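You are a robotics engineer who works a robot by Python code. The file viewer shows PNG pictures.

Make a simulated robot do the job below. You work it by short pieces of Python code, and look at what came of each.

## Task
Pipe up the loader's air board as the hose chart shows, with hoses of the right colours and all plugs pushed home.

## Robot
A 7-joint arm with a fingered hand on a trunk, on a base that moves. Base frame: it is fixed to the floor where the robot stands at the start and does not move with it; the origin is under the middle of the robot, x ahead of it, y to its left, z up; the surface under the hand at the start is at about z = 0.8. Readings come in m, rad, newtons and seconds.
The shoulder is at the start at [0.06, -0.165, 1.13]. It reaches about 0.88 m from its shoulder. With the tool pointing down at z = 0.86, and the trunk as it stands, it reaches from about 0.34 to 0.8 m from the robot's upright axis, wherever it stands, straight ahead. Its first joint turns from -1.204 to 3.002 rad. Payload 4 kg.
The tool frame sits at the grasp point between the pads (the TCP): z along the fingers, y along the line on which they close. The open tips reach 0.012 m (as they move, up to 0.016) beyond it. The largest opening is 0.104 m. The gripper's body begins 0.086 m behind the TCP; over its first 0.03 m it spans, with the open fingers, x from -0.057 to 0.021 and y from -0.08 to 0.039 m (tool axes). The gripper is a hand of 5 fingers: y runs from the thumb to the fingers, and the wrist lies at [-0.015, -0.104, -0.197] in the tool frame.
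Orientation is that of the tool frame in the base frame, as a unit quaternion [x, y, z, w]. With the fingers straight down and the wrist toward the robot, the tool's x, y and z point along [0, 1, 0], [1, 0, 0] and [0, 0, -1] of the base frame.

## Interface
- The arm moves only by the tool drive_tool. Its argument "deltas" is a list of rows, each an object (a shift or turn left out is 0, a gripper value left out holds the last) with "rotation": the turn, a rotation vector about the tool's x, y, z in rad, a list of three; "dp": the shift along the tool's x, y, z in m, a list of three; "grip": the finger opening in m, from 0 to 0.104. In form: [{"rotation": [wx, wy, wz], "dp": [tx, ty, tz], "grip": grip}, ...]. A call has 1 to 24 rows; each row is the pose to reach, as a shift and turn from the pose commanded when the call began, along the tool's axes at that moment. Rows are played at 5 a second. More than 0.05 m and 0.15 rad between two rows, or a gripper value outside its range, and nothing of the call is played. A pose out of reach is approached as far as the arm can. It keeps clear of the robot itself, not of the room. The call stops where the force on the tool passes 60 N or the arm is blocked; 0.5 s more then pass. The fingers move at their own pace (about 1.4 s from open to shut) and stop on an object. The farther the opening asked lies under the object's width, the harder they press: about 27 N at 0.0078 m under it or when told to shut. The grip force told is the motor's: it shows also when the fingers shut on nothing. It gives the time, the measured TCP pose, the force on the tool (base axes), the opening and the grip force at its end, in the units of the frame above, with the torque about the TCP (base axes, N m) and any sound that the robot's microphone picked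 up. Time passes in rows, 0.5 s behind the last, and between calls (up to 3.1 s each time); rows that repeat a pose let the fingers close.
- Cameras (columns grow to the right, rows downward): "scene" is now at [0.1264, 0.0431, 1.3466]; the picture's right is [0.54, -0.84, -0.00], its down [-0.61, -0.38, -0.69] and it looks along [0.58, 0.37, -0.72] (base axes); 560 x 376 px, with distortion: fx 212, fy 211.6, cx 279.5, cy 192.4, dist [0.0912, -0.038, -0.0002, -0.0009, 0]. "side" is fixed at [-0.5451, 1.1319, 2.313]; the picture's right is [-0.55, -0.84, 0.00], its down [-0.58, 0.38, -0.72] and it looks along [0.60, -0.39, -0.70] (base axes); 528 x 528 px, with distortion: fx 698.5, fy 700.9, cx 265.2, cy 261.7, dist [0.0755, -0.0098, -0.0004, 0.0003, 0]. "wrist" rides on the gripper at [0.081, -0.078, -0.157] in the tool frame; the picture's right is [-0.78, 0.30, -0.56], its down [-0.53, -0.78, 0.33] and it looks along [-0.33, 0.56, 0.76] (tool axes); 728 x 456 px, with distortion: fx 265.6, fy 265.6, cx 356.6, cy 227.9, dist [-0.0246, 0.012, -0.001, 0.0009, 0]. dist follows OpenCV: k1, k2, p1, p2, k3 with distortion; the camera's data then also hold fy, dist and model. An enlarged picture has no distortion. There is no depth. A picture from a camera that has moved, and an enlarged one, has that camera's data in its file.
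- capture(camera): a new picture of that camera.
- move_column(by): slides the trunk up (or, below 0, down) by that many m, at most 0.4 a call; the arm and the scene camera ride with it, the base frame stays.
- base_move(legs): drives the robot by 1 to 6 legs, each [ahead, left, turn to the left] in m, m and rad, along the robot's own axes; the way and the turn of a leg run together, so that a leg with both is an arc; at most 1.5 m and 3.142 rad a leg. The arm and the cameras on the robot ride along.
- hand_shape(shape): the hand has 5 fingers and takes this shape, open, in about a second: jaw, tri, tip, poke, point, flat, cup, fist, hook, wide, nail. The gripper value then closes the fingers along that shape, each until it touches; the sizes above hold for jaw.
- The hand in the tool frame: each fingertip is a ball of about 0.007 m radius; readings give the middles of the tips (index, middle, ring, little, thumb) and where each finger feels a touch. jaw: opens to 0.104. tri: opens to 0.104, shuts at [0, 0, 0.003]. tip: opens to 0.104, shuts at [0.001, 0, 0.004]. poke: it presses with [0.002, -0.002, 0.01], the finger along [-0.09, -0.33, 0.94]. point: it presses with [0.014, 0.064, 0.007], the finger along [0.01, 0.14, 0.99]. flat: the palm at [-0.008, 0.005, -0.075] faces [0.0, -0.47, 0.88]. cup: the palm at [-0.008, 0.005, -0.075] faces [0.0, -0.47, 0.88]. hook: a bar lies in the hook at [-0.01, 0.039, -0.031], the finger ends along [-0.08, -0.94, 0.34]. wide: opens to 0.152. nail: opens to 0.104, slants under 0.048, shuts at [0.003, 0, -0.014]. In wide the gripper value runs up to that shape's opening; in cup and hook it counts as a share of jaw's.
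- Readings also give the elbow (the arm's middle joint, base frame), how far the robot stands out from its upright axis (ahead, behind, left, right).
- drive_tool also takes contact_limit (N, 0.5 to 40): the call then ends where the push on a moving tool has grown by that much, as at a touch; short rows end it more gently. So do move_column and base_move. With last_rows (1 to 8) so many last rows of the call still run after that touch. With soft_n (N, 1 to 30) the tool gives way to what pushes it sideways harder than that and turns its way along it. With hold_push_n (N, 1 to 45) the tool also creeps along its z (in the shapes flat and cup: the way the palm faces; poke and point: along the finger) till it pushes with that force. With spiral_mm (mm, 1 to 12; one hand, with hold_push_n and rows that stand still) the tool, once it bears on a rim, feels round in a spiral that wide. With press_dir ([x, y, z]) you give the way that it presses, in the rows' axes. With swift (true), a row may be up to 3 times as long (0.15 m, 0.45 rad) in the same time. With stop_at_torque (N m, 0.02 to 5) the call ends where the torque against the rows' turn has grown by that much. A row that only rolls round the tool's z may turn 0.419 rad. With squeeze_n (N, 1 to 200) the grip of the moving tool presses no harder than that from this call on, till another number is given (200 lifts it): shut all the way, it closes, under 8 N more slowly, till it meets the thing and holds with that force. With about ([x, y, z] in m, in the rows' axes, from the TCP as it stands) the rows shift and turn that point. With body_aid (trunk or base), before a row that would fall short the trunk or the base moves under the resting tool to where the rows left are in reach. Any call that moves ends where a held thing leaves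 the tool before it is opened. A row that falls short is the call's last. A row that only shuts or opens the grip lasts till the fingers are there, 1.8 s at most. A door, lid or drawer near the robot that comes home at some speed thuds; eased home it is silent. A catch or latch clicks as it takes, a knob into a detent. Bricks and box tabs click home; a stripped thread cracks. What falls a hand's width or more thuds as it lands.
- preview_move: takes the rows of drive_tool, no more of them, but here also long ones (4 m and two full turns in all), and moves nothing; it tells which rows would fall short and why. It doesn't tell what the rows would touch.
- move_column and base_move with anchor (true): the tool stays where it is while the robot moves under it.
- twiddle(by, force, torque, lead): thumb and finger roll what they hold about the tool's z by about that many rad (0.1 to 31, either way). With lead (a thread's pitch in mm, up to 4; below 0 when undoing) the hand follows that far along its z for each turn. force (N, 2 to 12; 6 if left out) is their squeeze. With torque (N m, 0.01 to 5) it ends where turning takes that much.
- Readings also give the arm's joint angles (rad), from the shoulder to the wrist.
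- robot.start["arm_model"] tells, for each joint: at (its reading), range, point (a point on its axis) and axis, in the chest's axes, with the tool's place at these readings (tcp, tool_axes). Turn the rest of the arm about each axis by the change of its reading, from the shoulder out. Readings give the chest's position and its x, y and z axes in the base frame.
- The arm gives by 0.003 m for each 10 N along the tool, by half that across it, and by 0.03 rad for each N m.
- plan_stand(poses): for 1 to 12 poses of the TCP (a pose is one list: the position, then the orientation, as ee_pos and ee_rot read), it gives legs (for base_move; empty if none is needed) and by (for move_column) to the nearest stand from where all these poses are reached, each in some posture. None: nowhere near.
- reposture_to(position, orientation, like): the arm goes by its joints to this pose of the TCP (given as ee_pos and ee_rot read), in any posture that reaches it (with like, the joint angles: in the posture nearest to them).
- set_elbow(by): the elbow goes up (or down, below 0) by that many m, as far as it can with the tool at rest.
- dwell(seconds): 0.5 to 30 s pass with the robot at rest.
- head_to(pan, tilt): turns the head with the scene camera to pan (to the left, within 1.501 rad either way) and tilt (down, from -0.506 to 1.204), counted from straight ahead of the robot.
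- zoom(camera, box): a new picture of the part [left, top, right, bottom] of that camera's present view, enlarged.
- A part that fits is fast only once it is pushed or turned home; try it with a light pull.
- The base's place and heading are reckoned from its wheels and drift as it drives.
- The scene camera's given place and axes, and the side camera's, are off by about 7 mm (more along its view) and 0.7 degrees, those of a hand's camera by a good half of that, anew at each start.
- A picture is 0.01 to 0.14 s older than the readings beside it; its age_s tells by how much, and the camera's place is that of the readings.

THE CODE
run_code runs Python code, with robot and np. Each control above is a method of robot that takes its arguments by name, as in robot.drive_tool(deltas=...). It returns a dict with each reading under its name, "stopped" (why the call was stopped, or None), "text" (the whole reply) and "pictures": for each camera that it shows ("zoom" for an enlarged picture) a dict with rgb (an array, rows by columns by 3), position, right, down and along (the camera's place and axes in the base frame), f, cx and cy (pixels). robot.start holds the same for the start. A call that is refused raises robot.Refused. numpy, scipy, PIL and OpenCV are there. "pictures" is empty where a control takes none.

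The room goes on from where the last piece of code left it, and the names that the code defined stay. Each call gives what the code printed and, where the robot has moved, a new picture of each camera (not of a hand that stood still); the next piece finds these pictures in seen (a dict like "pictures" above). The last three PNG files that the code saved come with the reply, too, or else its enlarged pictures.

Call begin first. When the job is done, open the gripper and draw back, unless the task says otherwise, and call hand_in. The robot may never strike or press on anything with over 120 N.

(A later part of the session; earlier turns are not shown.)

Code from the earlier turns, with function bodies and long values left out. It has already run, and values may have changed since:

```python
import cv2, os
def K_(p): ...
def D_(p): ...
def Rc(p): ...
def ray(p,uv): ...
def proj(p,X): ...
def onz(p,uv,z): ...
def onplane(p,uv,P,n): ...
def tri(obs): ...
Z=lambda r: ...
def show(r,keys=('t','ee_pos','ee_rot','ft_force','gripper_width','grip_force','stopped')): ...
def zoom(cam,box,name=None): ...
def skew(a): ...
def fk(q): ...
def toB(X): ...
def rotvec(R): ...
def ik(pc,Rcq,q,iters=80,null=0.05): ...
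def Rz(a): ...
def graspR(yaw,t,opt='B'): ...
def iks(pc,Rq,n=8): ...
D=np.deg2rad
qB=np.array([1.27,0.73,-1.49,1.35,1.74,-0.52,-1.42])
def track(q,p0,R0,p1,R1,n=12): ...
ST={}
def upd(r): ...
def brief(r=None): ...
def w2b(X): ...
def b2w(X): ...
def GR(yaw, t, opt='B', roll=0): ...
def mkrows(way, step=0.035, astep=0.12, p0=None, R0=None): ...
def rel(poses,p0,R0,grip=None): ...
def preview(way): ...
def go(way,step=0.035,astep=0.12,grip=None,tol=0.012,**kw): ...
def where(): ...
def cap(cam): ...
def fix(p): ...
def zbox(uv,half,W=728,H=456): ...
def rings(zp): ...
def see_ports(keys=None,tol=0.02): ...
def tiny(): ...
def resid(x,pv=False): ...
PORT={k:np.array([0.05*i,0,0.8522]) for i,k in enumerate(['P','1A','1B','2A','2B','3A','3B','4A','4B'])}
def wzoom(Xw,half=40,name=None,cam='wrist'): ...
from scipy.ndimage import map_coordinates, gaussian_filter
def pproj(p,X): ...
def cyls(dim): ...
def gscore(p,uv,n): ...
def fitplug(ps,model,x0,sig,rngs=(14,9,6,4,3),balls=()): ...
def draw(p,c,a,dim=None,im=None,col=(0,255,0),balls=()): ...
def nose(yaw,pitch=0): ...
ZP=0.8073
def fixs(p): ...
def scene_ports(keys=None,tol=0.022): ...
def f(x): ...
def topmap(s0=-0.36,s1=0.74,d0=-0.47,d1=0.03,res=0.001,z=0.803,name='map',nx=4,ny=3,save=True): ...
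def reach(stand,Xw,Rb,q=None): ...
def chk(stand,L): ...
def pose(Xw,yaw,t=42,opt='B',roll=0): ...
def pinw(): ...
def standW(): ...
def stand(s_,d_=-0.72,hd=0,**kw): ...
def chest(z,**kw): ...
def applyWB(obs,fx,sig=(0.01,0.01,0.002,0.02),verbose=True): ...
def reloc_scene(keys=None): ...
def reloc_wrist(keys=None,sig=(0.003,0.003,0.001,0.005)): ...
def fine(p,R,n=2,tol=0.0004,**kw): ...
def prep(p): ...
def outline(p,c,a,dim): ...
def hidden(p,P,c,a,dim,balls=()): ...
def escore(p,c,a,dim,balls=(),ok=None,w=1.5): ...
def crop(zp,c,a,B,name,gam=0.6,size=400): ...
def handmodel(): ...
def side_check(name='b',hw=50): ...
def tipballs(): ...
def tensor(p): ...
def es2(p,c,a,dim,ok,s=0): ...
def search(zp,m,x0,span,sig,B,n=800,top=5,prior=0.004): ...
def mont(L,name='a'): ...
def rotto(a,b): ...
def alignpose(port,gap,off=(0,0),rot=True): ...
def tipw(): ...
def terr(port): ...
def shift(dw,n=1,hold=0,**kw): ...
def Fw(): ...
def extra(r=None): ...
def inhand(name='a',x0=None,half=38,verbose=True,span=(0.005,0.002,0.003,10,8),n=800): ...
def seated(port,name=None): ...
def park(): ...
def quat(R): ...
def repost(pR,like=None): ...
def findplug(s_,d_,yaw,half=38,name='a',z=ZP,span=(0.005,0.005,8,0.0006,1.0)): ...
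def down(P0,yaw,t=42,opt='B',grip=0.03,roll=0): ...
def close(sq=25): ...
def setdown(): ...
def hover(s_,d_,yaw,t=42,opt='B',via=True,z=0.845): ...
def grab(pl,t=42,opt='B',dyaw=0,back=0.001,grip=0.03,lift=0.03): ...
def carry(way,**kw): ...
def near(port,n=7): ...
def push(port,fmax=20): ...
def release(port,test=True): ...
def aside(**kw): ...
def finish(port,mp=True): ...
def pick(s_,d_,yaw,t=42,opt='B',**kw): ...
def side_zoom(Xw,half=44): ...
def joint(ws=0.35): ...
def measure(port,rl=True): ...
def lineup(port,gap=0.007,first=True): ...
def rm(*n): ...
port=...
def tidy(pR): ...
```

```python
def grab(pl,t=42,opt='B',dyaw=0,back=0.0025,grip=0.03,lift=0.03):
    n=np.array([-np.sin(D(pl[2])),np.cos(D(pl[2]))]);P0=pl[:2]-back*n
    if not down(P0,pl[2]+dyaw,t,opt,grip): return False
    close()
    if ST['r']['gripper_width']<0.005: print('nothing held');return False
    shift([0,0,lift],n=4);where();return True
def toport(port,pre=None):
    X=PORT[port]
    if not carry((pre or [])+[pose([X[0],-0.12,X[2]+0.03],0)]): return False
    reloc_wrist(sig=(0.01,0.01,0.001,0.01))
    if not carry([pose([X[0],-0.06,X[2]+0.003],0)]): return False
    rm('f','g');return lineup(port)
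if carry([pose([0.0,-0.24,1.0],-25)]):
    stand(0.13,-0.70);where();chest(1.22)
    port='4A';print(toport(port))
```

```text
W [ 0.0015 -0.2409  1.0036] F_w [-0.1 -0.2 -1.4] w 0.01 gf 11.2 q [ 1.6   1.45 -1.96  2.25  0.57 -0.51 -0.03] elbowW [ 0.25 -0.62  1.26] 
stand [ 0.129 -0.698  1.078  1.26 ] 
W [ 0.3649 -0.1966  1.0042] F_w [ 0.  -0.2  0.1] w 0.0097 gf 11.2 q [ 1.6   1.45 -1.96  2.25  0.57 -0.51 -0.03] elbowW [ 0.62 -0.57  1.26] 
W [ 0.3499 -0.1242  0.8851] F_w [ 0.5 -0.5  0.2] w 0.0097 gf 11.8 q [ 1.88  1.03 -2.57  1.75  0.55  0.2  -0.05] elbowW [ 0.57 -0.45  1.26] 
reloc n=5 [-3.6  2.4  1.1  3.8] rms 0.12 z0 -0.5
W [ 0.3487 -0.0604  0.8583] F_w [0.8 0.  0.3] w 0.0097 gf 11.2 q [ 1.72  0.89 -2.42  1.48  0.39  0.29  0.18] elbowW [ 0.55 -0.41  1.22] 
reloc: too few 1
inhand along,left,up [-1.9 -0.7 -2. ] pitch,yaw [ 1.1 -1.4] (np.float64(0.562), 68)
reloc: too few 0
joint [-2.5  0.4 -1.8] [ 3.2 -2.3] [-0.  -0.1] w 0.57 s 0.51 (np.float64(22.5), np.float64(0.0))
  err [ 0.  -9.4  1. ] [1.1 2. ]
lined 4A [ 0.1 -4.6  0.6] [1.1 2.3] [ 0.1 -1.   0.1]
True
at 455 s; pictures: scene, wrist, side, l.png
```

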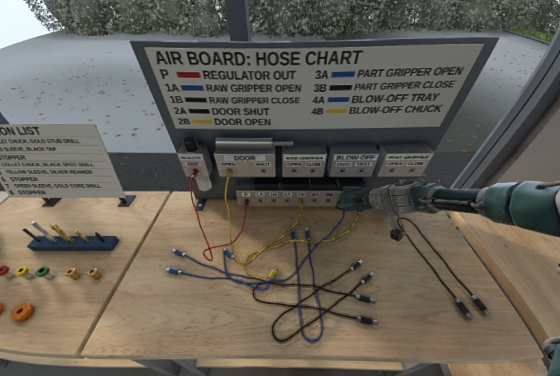

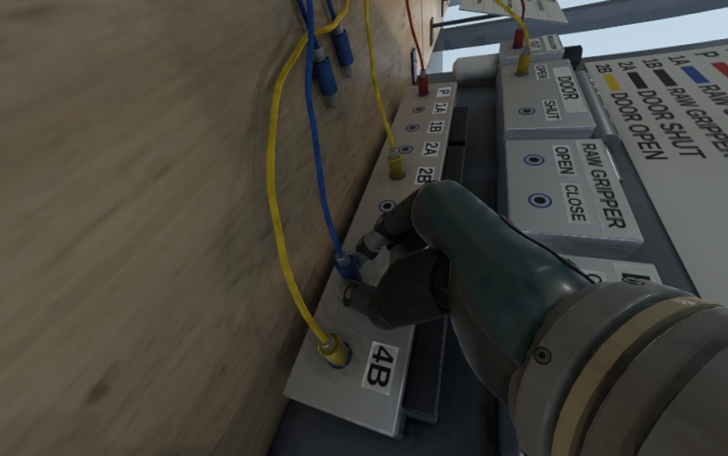

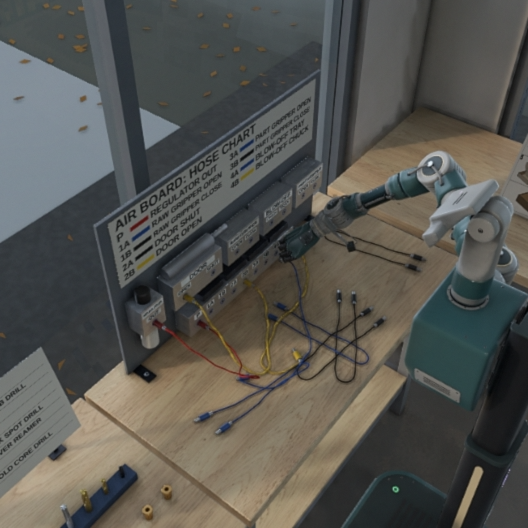

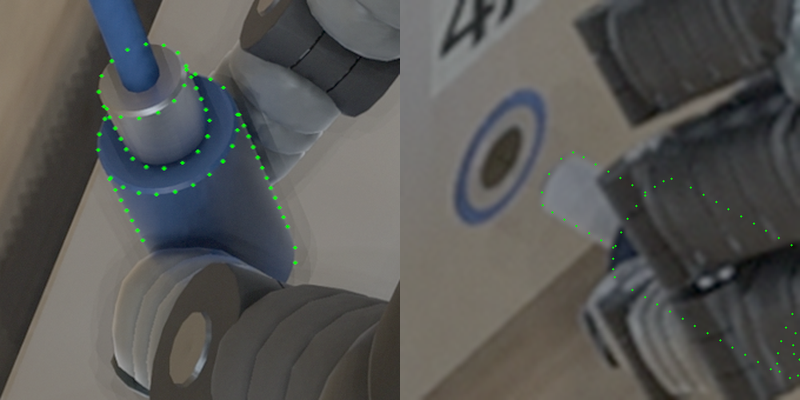

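```python
def side_zoom(Xw,half=44):
    zs=wzoom(Xw,half,None,cam='side');zs['_R']=Rc(zs);im=cv2.GaussianBlur(zs['rgb'].astype(float),(0,0),0.8)
    bl=np.clip((im[...,2]-im[...,0])/(im.sum(2)/3+10)-0.1,0,0.3)
    th=np.linspace(0,2*np.pi,24,endpoint=False);pts=[];pin_=[];wt=[];o=np.array(ST.get('soff',(0,0)),float)
    for k in PORT:
        u=pproj(zs,np.array([w2b(PORT[k]+0.0083*np.array([np.cos(a),0,np.sin(a)])) for a in th]))
        v=pproj(zs,np.array([w2b(PORT[k]+0.003*np.array([np.cos(a),0,np.sin(a)])) for a in th]))
        if (u+o).min()>25 and (u+o).max()<500: pts.append(u);pin_.append(v);wt+=[np.exp(-np.linalg.norm(PORT[k]-Xw)/0.06)]*24
    pts=np.vstack(pts);pin_=np.vstack(pin_);wt=np.array(wt);bl=gaussian_filter(bl,1.0)
    f=lambda dx,dy:(map_coordinates(bl,[pts[:,1]+dy,pts[:,0]+dx],order=1)-0.7*map_coordinates(bl,[pin_[:,1]+dy,pin_[:,0]+dx],order=1))@wt
    for g in (np.arange(-24,24.1,1.5),np.arange(-2,2.1,0.25)):
        S=np.array([[f(o[0]+dx,o[1]+dy) for dx in g] for dy in g]);i,j=np.unravel_index(S.argmax(),S.shape);o=o+[g[j],g[i]]
    zs['cx']+=o[0];zs['cy']+=o[1];ST['soff']=(float(o[0]),float(o[1]));return zs
finish(port)
```

```text
[-2.   5.  -0.8] [-0.6 -6.1 -0.5] 0.0095  
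   [-1.4  7.5 -0.3] [ -0.2 -11.2   0.8] 0.0094  
   [-1.7  7.6 -0.7] [  1.1 -15.1   1.2] 0.0102  
   [-0.9 12.6 -0.4] [  1.  -13.7   1.6] 0.0105 snap 
  pull [ 0.2  9.7 -0.3] [ 3.2  4.2 -2.6]
W [ 0.3507 -0.0741  0.9132] F_w [0.4 0.6 0.1] w 0.0335 gf 0.0 q [ 1.9   0.97 -2.45  1.6  -0.07  0.31  0.66] elbowW [ 0.56 -0.43  1.25] 
reloc n=3 [ 0.  -1.3 -0.6 -0.7] rms 0.16 z0 -1.1
seated 4A [ 0.2 -1.7 -0.2] [ 1.8 -1.4] (np.float64(0.55), 92)
W [ 0.5586 -0.272   1.0724] F_w [-0.1 -0.2 -0.6] w 0.0335 gf 0.1 q [ 2.22  1.96 -1.93  2.3  -2.05  1.08  2.71] elbowW [ 0.61 -0.72  1.12]
at 477 s; pictures: scene, wrist, side, a.png, map.png
```

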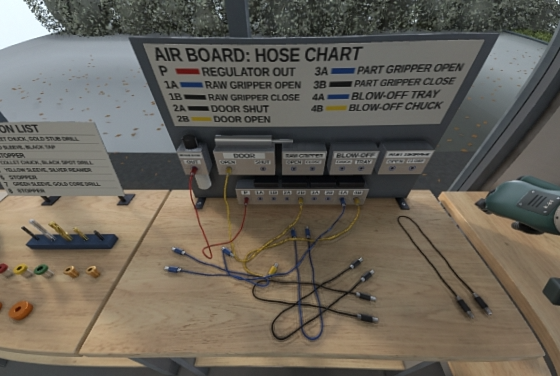

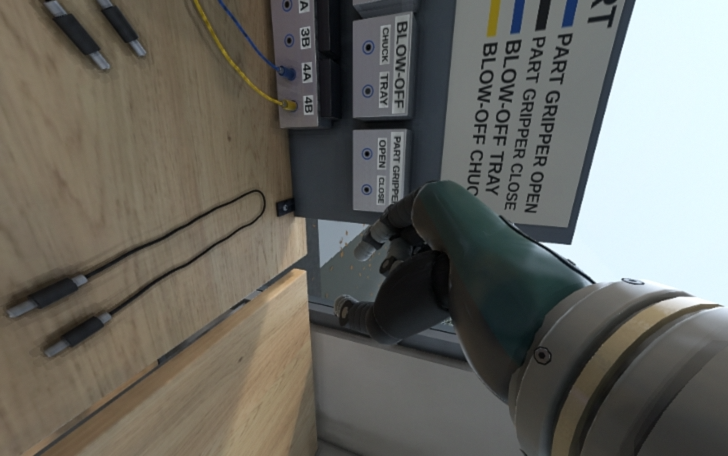

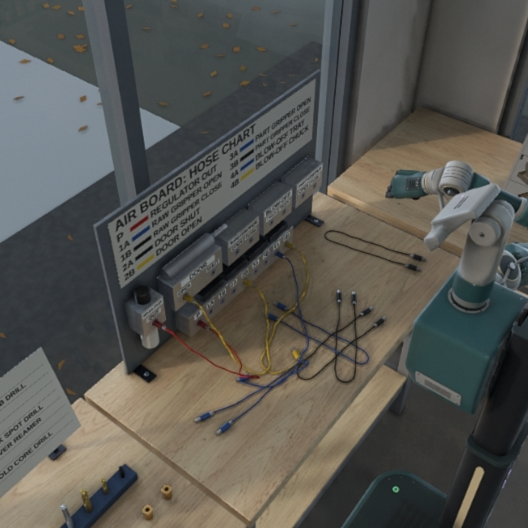

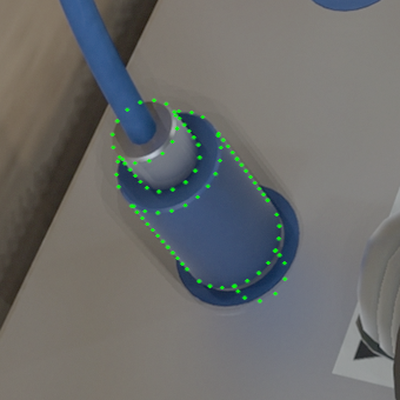

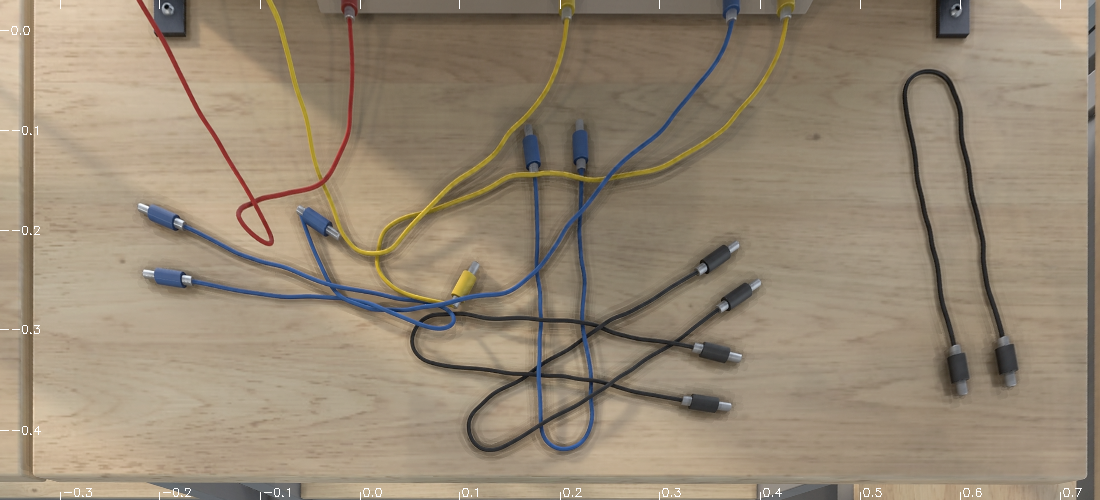

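```python
tidy(pose([0.42,-0.2,1.02],-20))
go([pose([0.37,-0.12,0.97],0,10)]);where()
wzoom(PORT['4A']+[0.02,-0.012,0],38,'a')
go([pose([0.3,-0.22,1.02],0,20),pose([0.12,-0.2,1.0],0,15)]);where()
p=wzoom([0.03,-0.26,0.805],70,'b')
```

```text
W [ 0.3796 -0.2527  1.0852] F_w [-0.   0.9 -0.2] w 0.0335 gf 0.0 q [ 1.58  1.59 -1.37  2.49  1.09 -1.   -0.14] elbowW [ 0.63 -0.62  1.2 ] 
W [ 0.3699 -0.1219  0.9739] F_w [-0.3 -0.8 -1. ] w 0.0335 gf 0.0 q [ 1.4   1.04 -1.41  1.43  2.06 -1.22 -1.34] elbowW [ 0.57 -0.45  1.17] 
W [ 0.1192 -0.2005  1.0003] F_w [-0.8 -0.2  0. ] w 0.0335 gf 0.1 q [ 1.5   0.77 -1.49  1.96  1.56 -0.93 -0.47] elbowW [ 0.51 -0.38  1.18]
at 489 s; pictures: scene, wrist, side, a.png, b.png
```

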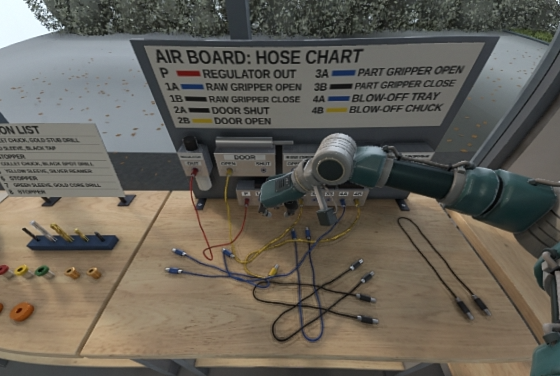

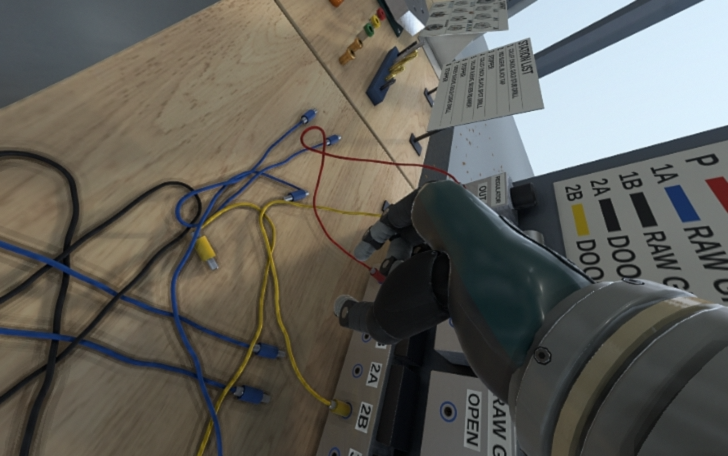

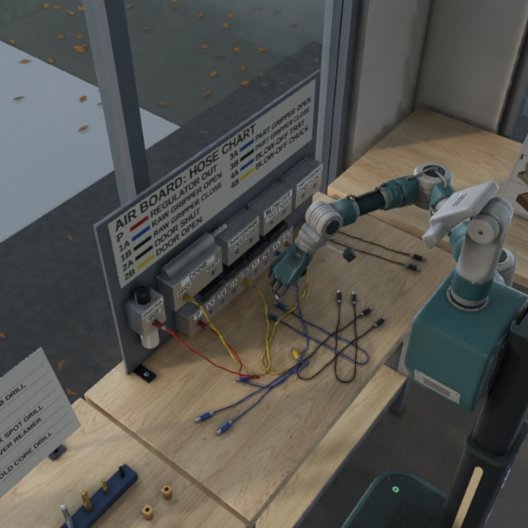

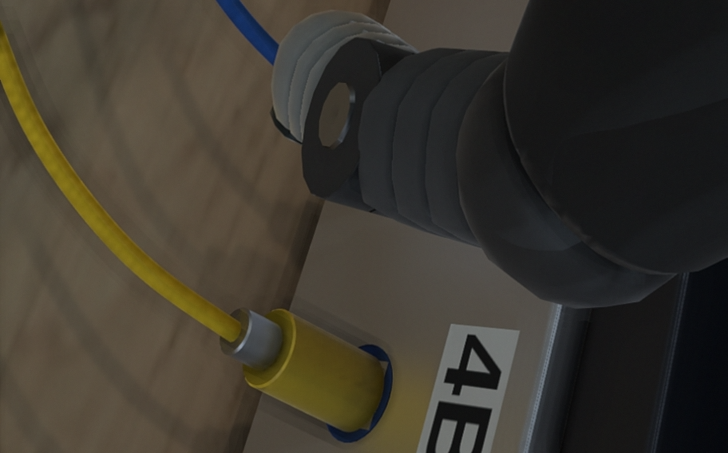

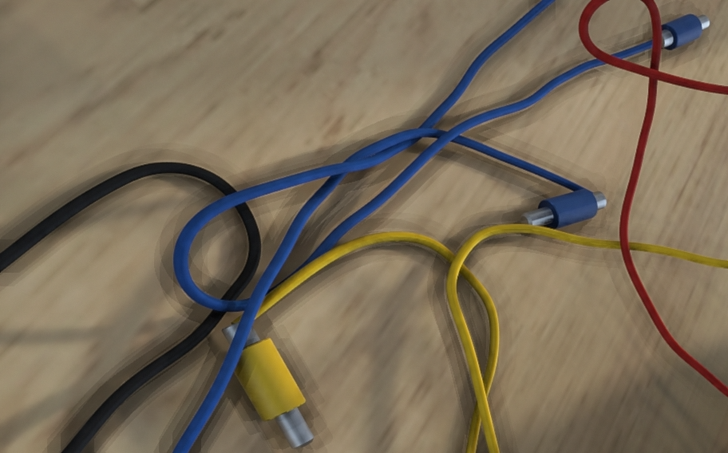

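```python
go([pose([0.0,-0.2,0.97],-20,10)]);where()
p=wzoom([0.0,-0.275,0.805],55,'a')
p=wzoom([0.0,-0.275,0.805],31,'b',cam='scene')
```

```text
W [-0.0005 -0.2011  0.9742] F_w [0.4 0.4 0. ] w 0.0335 gf 0.0 q [ 1.48  0.41 -1.55  1.85  1.15 -0.99  0.27] elbowW [ 0.4  -0.31  1.17]
at 490 s; pictures: scene, wrist, side, a.png, b.png
```

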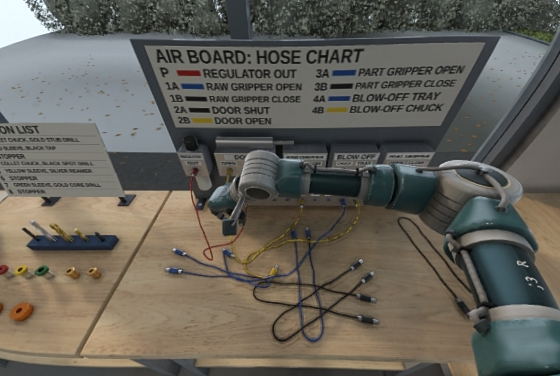

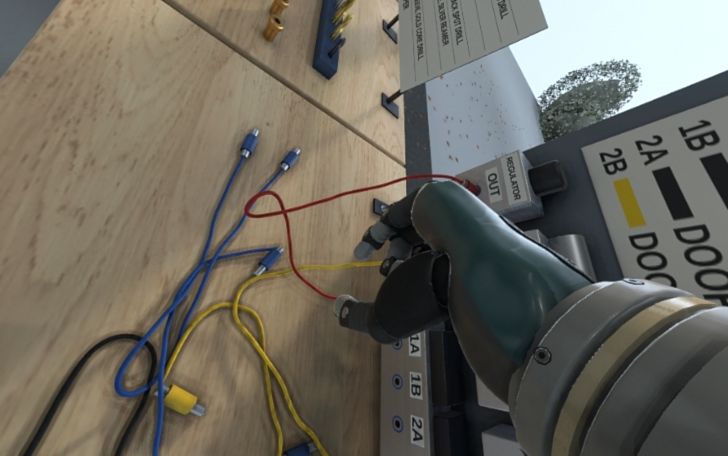

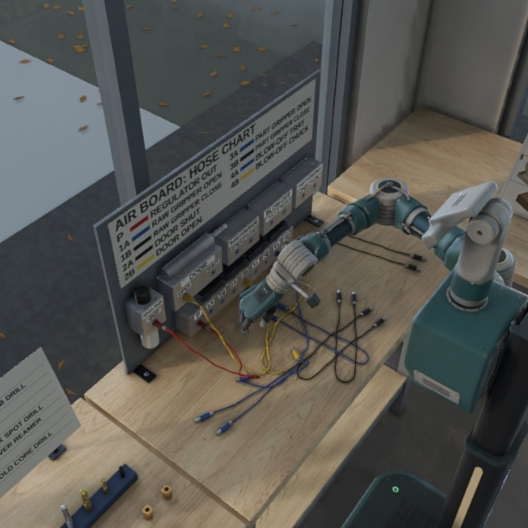

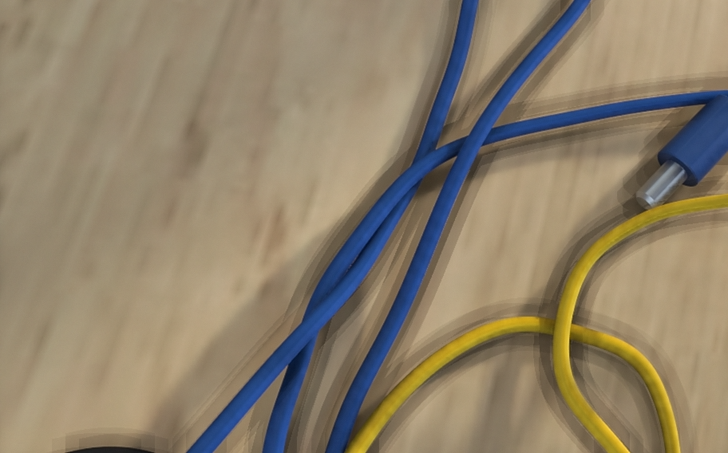

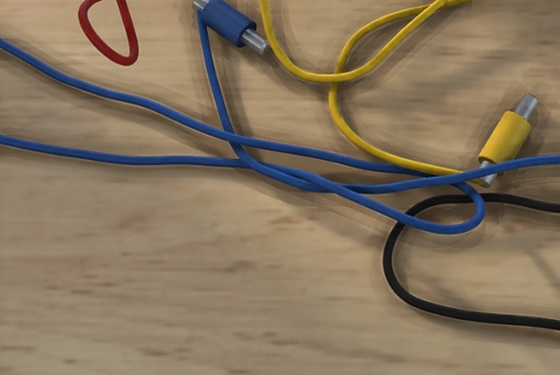

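```python
def chk2(stand,L):
    q=qB.copy();s_,d_,hd,cz=stand;Cw=Rz(D(hd+90));print('stand',stand)
    for nm,X,yaw,t,opt in L:
        q,e,el=reach(stand,X,GR(yaw,t,opt),q);print('  %-5s err %3.0f'%(nm,e*1000),q.round(2),'elbow',el.round(2))
L=[('pre',(-0.1,-0.25,1.0),-60,20,'B'),('bB1',(-0.2,-0.187,ZP),68,5,'A'),('mid',(-0.2,-0.25,0.83),30,5,'A'),('put',(-0.19,-0.3,ZP),-15,5,'A')]
for st in [(-0.3,-0.74,0,1.26),(-0.45,-0.74,0,1.26),(-0.4,-0.78,0,1.3)]: chk2(st,L)
tiny()
```

```text
stand (-0.3, -0.74, 0, 1.26)
  pre   err   0 [ 1.11  1.18 -1.29  2.23  0.72 -1.15  0.53] elbow [ 0.17 -0.55  1.2 ]
  bB1   err   0 [ 0.73  0.62 -1.22  1.68  0.25 -1.29  1.52] elbow [ 0.04 -0.49  1.05]
  mid   err   0 [ 0.61  0.46 -1.09  1.78  0.13 -1.9   2.01] elbow [-0.   -0.5   1.01]
  put   err  44 [ 0.9   0.43 -1.47  1.61  0.8  -1.98  2.97] elbow [-0.01 -0.43  1.07]
stand (-0.45, -0.74, 0, 1.26)
  pre   err   0 [ 1.12  1.52 -1.34  2.05  1.03 -0.77  0.11] elbow [ 0.05 -0.65  1.25]
  bB1   err   0 [ 0.73  0.94 -1.22  1.67  0.41 -0.99  1.42] elbow [-0.02 -0.54  1.11]
  mid   err   0 [ 0.6   0.86 -1.07  1.87  0.3  -1.63  1.98] elbow [-0.04 -0.54  1.07]
  put   err   5 [ 0.63  0.75 -1.1   1.73  0.54 -1.98  2.67] elbow [-0.07 -0.52  1.06]
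stand (-0.4, -0.78, 0, 1.3)
  pre   err   0 [ 1.04  1.3  -1.31  1.97  0.84 -0.82  0.27] elbow [ 0.09 -0.63  1.25]
  bB1   err   0 [ 0.68  0.7  -1.13  1.45  0.32 -0.99  1.35] elbow [-0.03 -0.55  1.1 ]
  mid   err   0 [ 0.53  0.6  -0.95  1.63  0.13 -1.61  1.87] elbow [-0.06 -0.56  1.06]
  put   err   8 [ 0.36  0.27 -0.54  1.46 -0.16 -1.98  2.2 ] elbow [-0.16 -0.59  1.  ]
at 490 s; pictures: t.png
```

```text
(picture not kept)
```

```python
go([pose([0.2,-0.27,1.08],-30,30)]);chest(1.28);stand(-0.42,-0.76)
go([pose([-0.15,-0.27,1.05],-50,30)]);reloc_wrist(sig=(0.01,0.01,0.001,0.01))
if pick(-0.2,-0.187,68,t=5,opt='A',back=0):
    if carry([pose([-0.21,-0.18,0.835],30,5,'A'),pose([-0.215,-0.175,0.825],-8,5,'A')]):
        setdown();pl=findplug(-0.215,-0.175,5,span=(0.008,0.008,25,0.0006,1))
```

```text
stand [-0.424 -0.755  0.669  1.28 ] 
reloc n=6 [6.  1.  0.8 0.7] rms 0.11 z0 -0.3
W [-0.1998 -0.187   0.8477] F_w [-0.2  0.2 -0.2] w 0.0335 gf 0.1 q [ 1.06  0.95 -1.61  1.71  0.47 -0.99  1.62] elbowW [-0.   -0.51  1.17] 
plug [-0.1927 -0.1911 67.313   0.8068  0.8313] (np.float64(0.5), 75)
down [1.1 0.6 2. ] [-0.2  0.7  0.2] True
closed 0.0101 25.1 [ 0.1 -0.   0.8]
W [-0.1918 -0.1922  0.8427] F_w [-0.2 -0.   0.2] w 0.01 gf 25.0 q [ 1.02  0.96 -1.58  1.71  0.45 -0.99  1.62] elbowW [-0.   -0.51  1.17] 
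inhand along,left,up [-0.1 -2.3 -5.2] pitch,yaw [2.  3.3] (np.float64(0.518), 76)
W [-0.2145 -0.1743  0.8262] F_w [ 0.4  0.3 -0.6] w 0.01 gf 25.0 q [ 0.96  0.48 -1.32  1.22  0.6  -1.8   2.49] elbowW [-0.13 -0.43  1.11] 
set [-0.2156 -0.1724  0.8089] True
plug [-0.2153 -0.1724 33.3974  0.807   0.4353] (np.float64(0.519), 94)
at 525 s; pictures: scene, wrist, side, f.png, g.png, a.png
```

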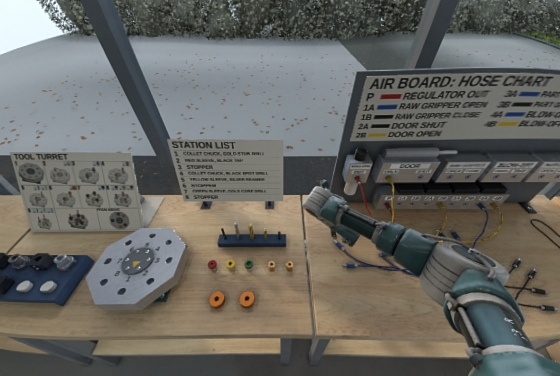

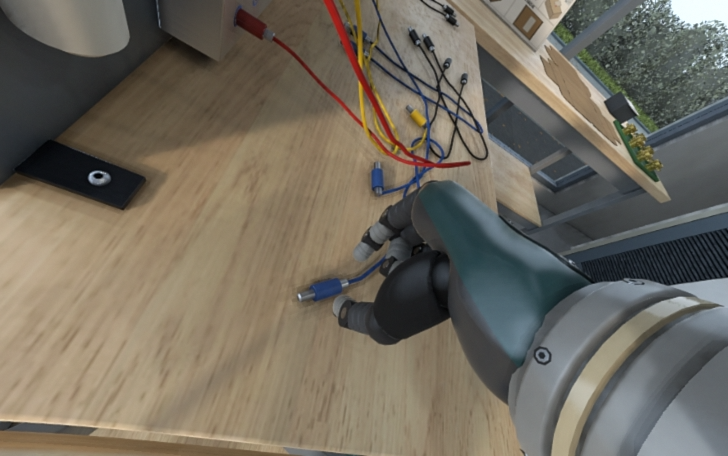

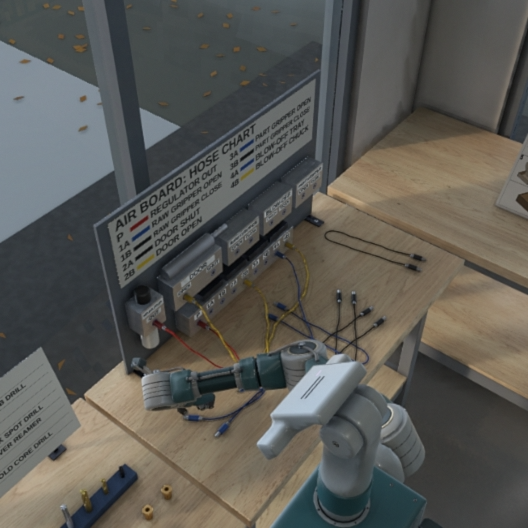

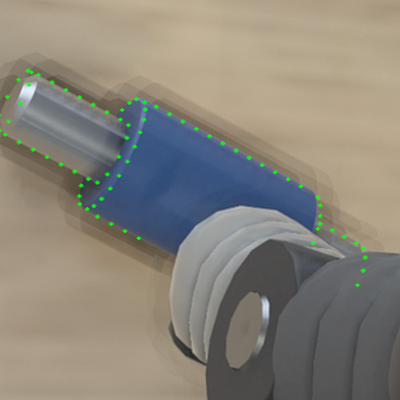

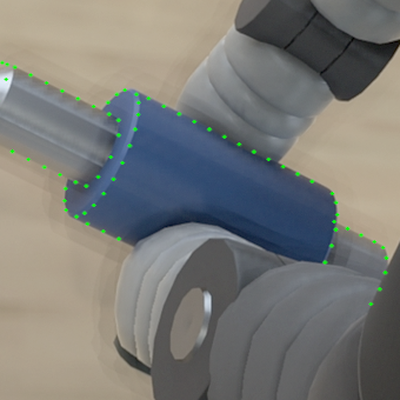

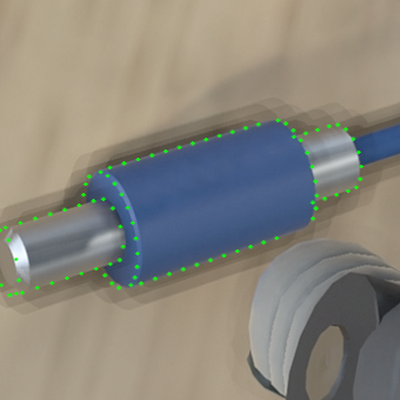

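```python
pw=fix(cap('wrist'));ps=cap('side')
X,e=tri([(pw,(469,163)),(ps,(259,376))]);print(b2w(X),e)
X,e=tri([(pw,(395,158)),(ps,(240,371))]);print(b2w(X),e)
tiny()
```

```text
[-0.0662 -0.2643  0.8929] [0.00018303256399578092, 0.00018303256399595323]
[-0.0625 -0.1989  0.8509] [0.003255123450284644, 0.0032551234502846207]
at 525 s; pictures: t.png
```

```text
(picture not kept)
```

```python
ST['opt']='B';ST['tilt']=42
go([pose([-0.2,-0.2,0.97],20,5,'A'),pose([-0.18,-0.22,1.02],-60,10)]);where()
stand(-0.2,-0.74)
go([pose([-0.2,-0.18,1.0],0)]);reloc_wrist(sig=(0.01,0.01,0.001,0.01))
if hover(-0.215,-0.172,22):
    pl=findplug(-0.215,-0.172,33,name='f')
    if grab(pl,dyaw=22-pl[2],back=0.003):
        inhand('g',x0=[0.003,0,-0.002,0,5])
        carry([pose([-0.2,-0.22,0.93],10),pose([-0.15,-0.3,1.0],-5)])
```

```text
W [-0.18   -0.2196  1.0229] F_w [ 0.  -0.8  0.3] w 0.0319 gf 0.0 q [ 1.29  1.25 -1.44  1.99  1.09 -0.91  0.3 ] elbowW [ 0.05 -0.57  1.25] 
stand [-0.202 -0.743  0.227  1.285] 
reloc: too few 0
W [-0.2144 -0.1744  0.8465] F_w [-0.1 -0.4  0.4] w 0.0319 gf 0.0 q [ 1.1   0.65 -1.73  1.49  2.   -0.28 -1.92] elbowW [ 0.15 -0.43  1.15] 
plug [-0.2174 -0.1717 33.9445  0.807  -0.7914] (np.float64(0.604), 92)
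down [-0.9  1.4  2.2] [-0.2 -0.6  1. ] True
closed 0.0113 10.7 [0.1 0.  1.2]
W [-0.2154 -0.1748  0.8415] F_w [-0.2 -0.2  0.8] w 0.0113 gf 11.2 q [ 1.06  0.64 -1.7   1.47  2.01 -0.29 -1.96] elbowW [ 0.15 -0.43  1.15] 
inhand along,left,up [ 2.6 -1.5 -3.2] pitch,yaw [-0.3  8.5] (np.float64(0.646), 64)
W [-0.1485 -0.301   1.0031] F_w [-0.6 -1.1  0.1] w 0.0113 gf 11.1 q [ 0.75  1.03 -1.18  2.4   0.5  -0.85 -0.26] elbowW [ 0.24 -0.54  1.15]
at 553 s; pictures: scene, wrist, side, f.png, g.png
```

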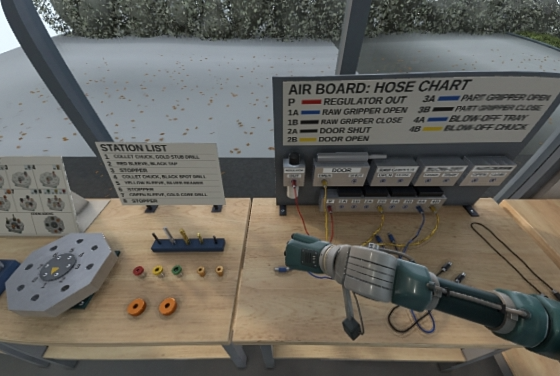

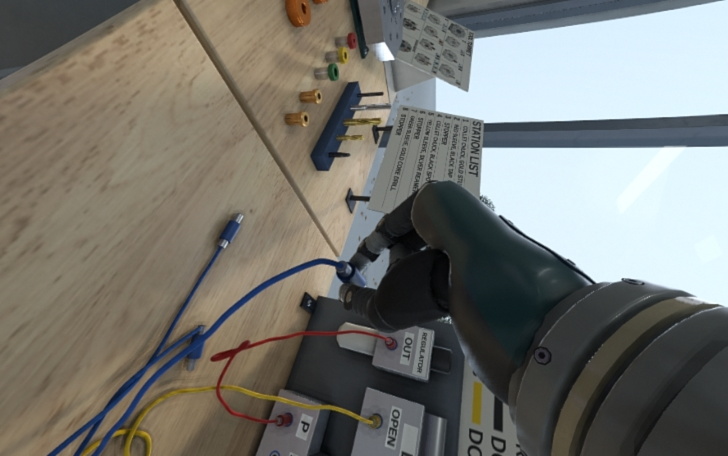

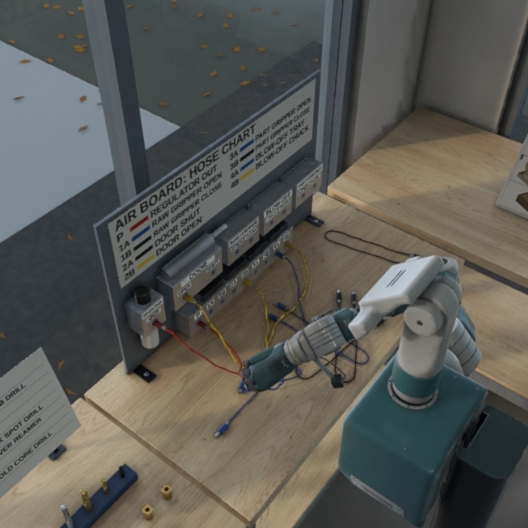

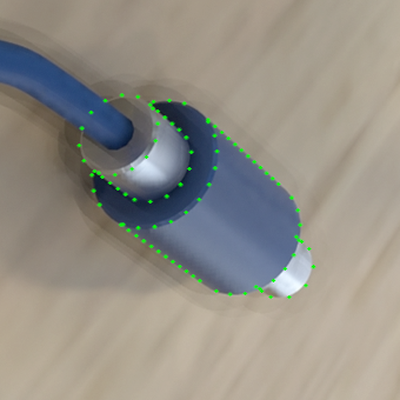

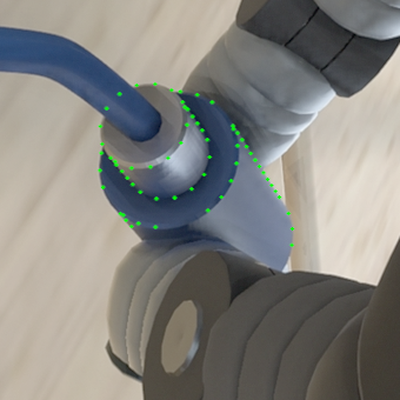

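```python
def rings(zp):
    im=zp['rgb'].astype(float);im=cv2.GaussianBlur(im,(0,0),1.0);b=(im[...,2]-im[...,0])/(im.sum(2)/3+10);out=[]
    for th in (0.3,0.2,0.42,0.12):
        m=(b>th).astype(np.uint8);cs,hi=cv2.findContours(m,cv2.RETR_CCOMP,cv2.CHAIN_APPROX_NONE)
        for i,c in enumerate(cs):
            if hi[0][i][3]>=0 or hi[0][i][2]<0 or len(c)<30: continue
            e=cv2.fitEllipse(c);ar=np.pi*e[1][0]*e[1][1]/4
            if ar<50 or abs(cv2.contourArea(c)/ar-1)>0.04: continue
            j=hi[0][i][2];best=0
            while j>=0: best=max(best,cv2.contourArea(cs[j]));j=hi[0][j][0]
            if best<0.25*ar: continue
            if not any(np.linalg.norm(o[0]-e[0])<5 for o in out): out.append((np.array(e[0]),max(e[1]),min(e[1])))
    return out
stand(0.07,-0.72);where();chest(1.23)
port='3A';print(toport(port,pre=[pose([0.2,-0.2,0.95],-8)]))
```

```text
stand [ 0.069 -0.719  0.342  1.287] 
W [ 0.1225 -0.2783  1.0032] F_w [ 0.5 -0.3  0.1] w 0.0114 gf 11.3 q [ 0.75  1.03 -1.18  2.4   0.5  -0.85 -0.26] elbowW [ 0.52 -0.52  1.15] 
W [ 0.2495 -0.1235  0.8826] F_w [ 0.5 -0.3  0.2] w 0.0102 gf 11.2 q [ 0.95  1.07 -1.32  1.7   1.64 -0.42 -1.47] elbowW [ 0.52 -0.5   1.13] 
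reloc n=2 [-4.  -0.9 -0.4  2.1] rms 0.14 z0 -0.7
W [ 0.2493 -0.0603  0.8597] F_w [ 1.  -0.8  0. ] w 0.0101 gf 11.3 q [ 0.95  0.88 -1.27  1.41  1.8  -0.49 -1.72] elbowW [ 0.49 -0.47  1.1 ] 
reloc n=2 [-1.6  0.8 -0.4  0.3] rms 0.14 z0 -1.1
inhand along,left,up [ 1.5  0.1 -3.3] pitch,yaw [0.3 2. ] (np.float64(0.59), 67)
reloc n=3 [0.8 0.3 1.1 0.1] rms 0.06 z0 -0.0
joint [ 2.8  0.6 -0.7] [1.2 0.4] [ 0.2 -0. ] w 0.55 s 0.59 (19.0, 0.5)
  err [ 1.7 -9.4  1.5] [1.3 0.8]
lined 3A [-0.  -5.4  0.9] [1.3 0.8] [ 0.3  0.1 -0.4]
True
at 565 s; pictures: scene, wrist, side, l.png
```

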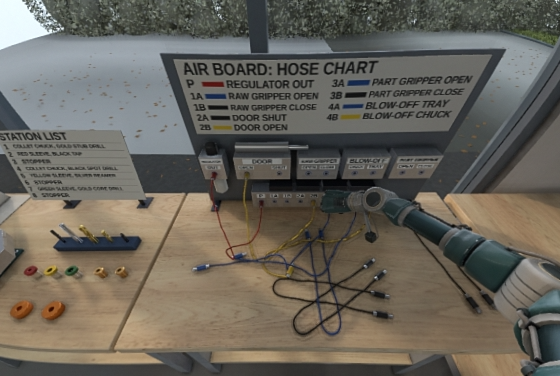

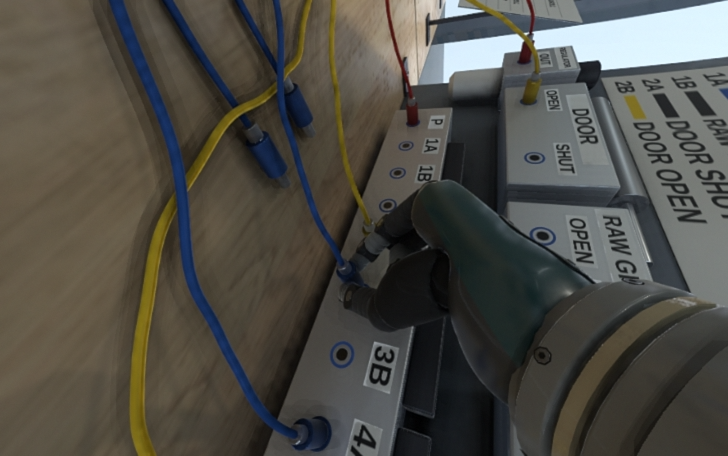

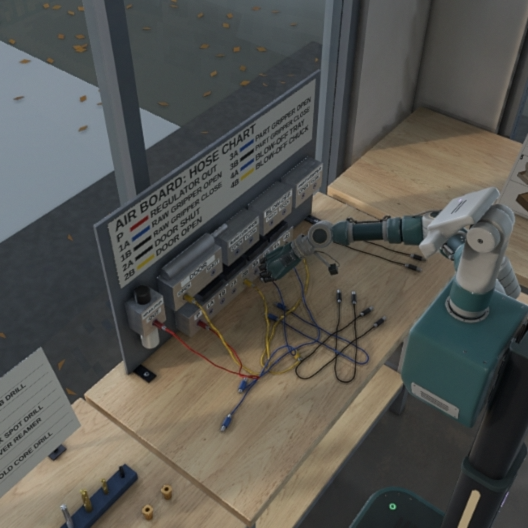

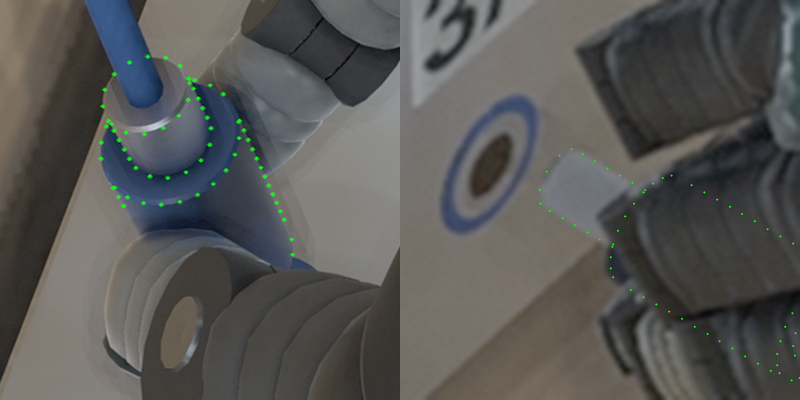

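```python
def toforce(Ft,n=7,tol=2.0):
    # bring the axial force on the tool to Ft (negative: pushing)
    for i in range(n):
        F=Fw();err=F[1]-Ft
        if abs(err)<tol: break
        st=float(np.clip(err*0.0005,-0.008,0.005));st=np.sign(st)*max(abs(st),0.001)
        r=shift([np.clip(F[0]*0.00015,-0.0006,0.0006),st,np.clip(F[2]*0.0002,-0.0006,0.0006)],n=2,hold=2)
        if r.get('heard'): print('  heard',r['heard'])
    return Fw()
def release(port,test=True):
    if test:
        F=toforce(4.0,tol=1.5);print('  pull',terr(port)[0],F)
        F=toforce(-13);print('  press',terr(port)[0],F)
    toforce(-3,n=2)
    r=upd(robot.drive_tool(deltas=[{'grip':0.028}]))
    r=shift([0,-0.025,0.025],n=5,contact_limit=8)
    if not r['stopped']: r=shift([0,-0.03,0.03],n=3,contact_limit=8)
    where();reloc_wrist(near(port));seated(port,'a')
finish(port)
```

```text
[-2.8  7.2  0.4] [-0.3 -3.1 -0.3] 0.0092  
   [-0.5  9.2  0.2] [-0.9 -7.8  0.4] 0.0093  
   [ 0.   9.9 -0. ] [ -0.8 -12.8   0.9] 0.0098  
   [-1.  15.   1.1] [  0.  -11.3   1.4] 0.0097 snap 
  seat [-0.9 15.2  1.1] [  0.4 -13.7   2.3]
  pull [ 0.8 12.8  1.3] [ 0.2  4.7 -2. ]
  press [-0.  15.6  0.7] [  1.5 -11.3   1.6]
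W [ 0.2502 -0.0718  0.9109] F_w [ 0.4 -0.4  0.1] w 0.03 gf 0.0 q [ 1.08  0.97 -1.33  1.56  1.66 -0.51 -1.44] elbowW [ 0.5  -0.47  1.14] 
reloc n=3 [-1.1 -0.2  0.3  1.1] rms 0.09 z0 0.3
seated 3A [ 0.2 -0.7 -0.3] [ 2.6 -2.5] (np.float64(0.521), 92)
W [ 0.5018 -0.2738  1.0725] F_w [-1.  -0.3 -0.6] w 0.03 gf 0.1 q [ 1.19  1.87 -1.25  2.26  0.96 -0.71 -0.11] elbowW [ 0.57 -0.73  1.26]
at 587 s; pictures: scene, wrist, side, a.png, map.png
```

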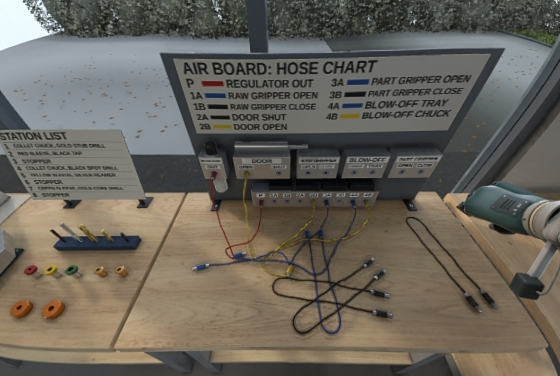

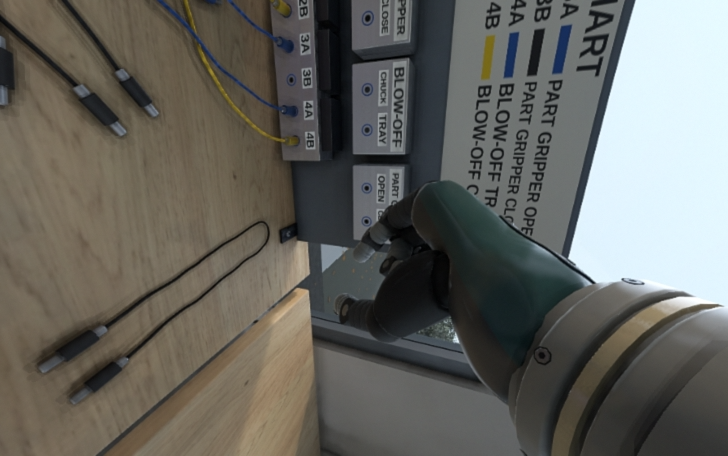

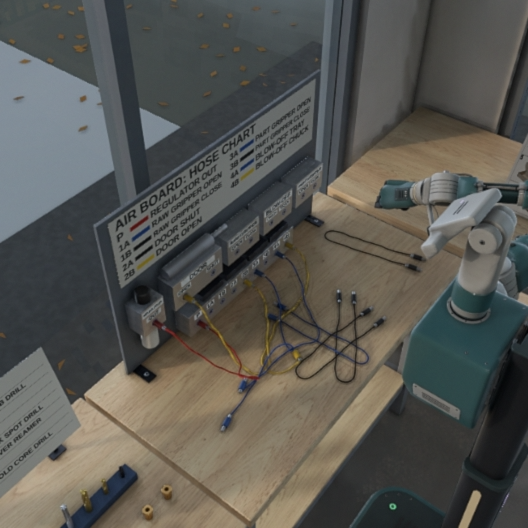

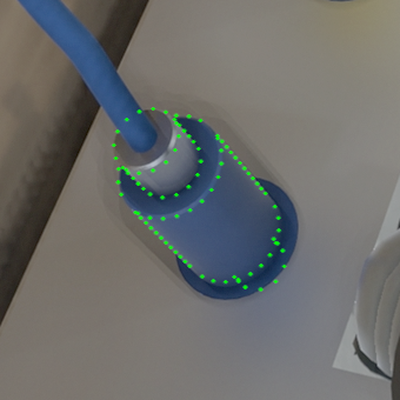

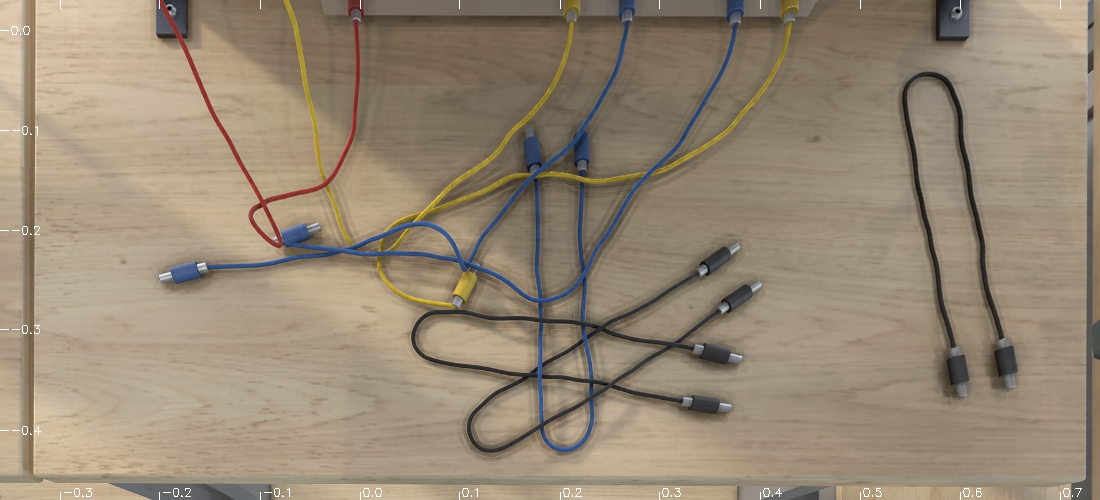

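```python
def repress(port,F=-15):
    X=PORT[port];ST['opt']='B';ST['tilt']=42
    if not go([pose(X+[0,-0.12,0.09],0),pose(X+[0,-0.07,0.058],0)],grip=0.028): return
    reloc_wrist(near(port));x=seated(port,None);o1=ST['img']
    go([pose(X+[0,-0.04,0.026],0)],step=0.01,contact_limit=5)
    shift(X+[0,-0.0165,0.0012]-pinw(),n=8,contact_limit=4);print(pinw()-X,ST['r']['stopped'])
    shift(X+[0,-0.0165,0.0012]-pinw(),n=2,contact_limit=4);print(pinw()-X,ST['r']['stopped'])
    close();p0=pinw();print(toforce(F),pinw()-p0)
    release(port,test=False);mont([o1,ST['img']])
repress('4A')
```

```text
reloc n=2 [ 2.7 -0.9  0.3 -0.2] rms 0.10 z0 0.6
seated 4A [ 0.4 -2.9  0.2] [ 1.3 -1.6] (np.float64(0.549), 92)
[ 0.0003 -0.0174  0.0021] None
[-0.0001 -0.015   0.0012] None
closed 0.0093 24.9 [-1.6  0.2 -0.2]
[ -0.8 -15.4   1.8] [-0.0001  0.0034  0.0012]
W [ 0.3499 -0.0699  0.9115] F_w [-0.5 -0.2 -0.2] w 0.0285 gf 0.1 q [ 1.    1.07 -1.22  1.39  2.08 -0.66 -1.96] elbowW [ 0.52 -0.5   1.14] 
reloc n=2 [-0.6  0.9 -0.7  0. ] rms 0.17 z0 -0.1
seated 4A [0.2 0.9 0.7] [-3.8  4.5] (np.float64(0.521), 94)
at 608 s; pictures: scene, wrist, side, a.png
```

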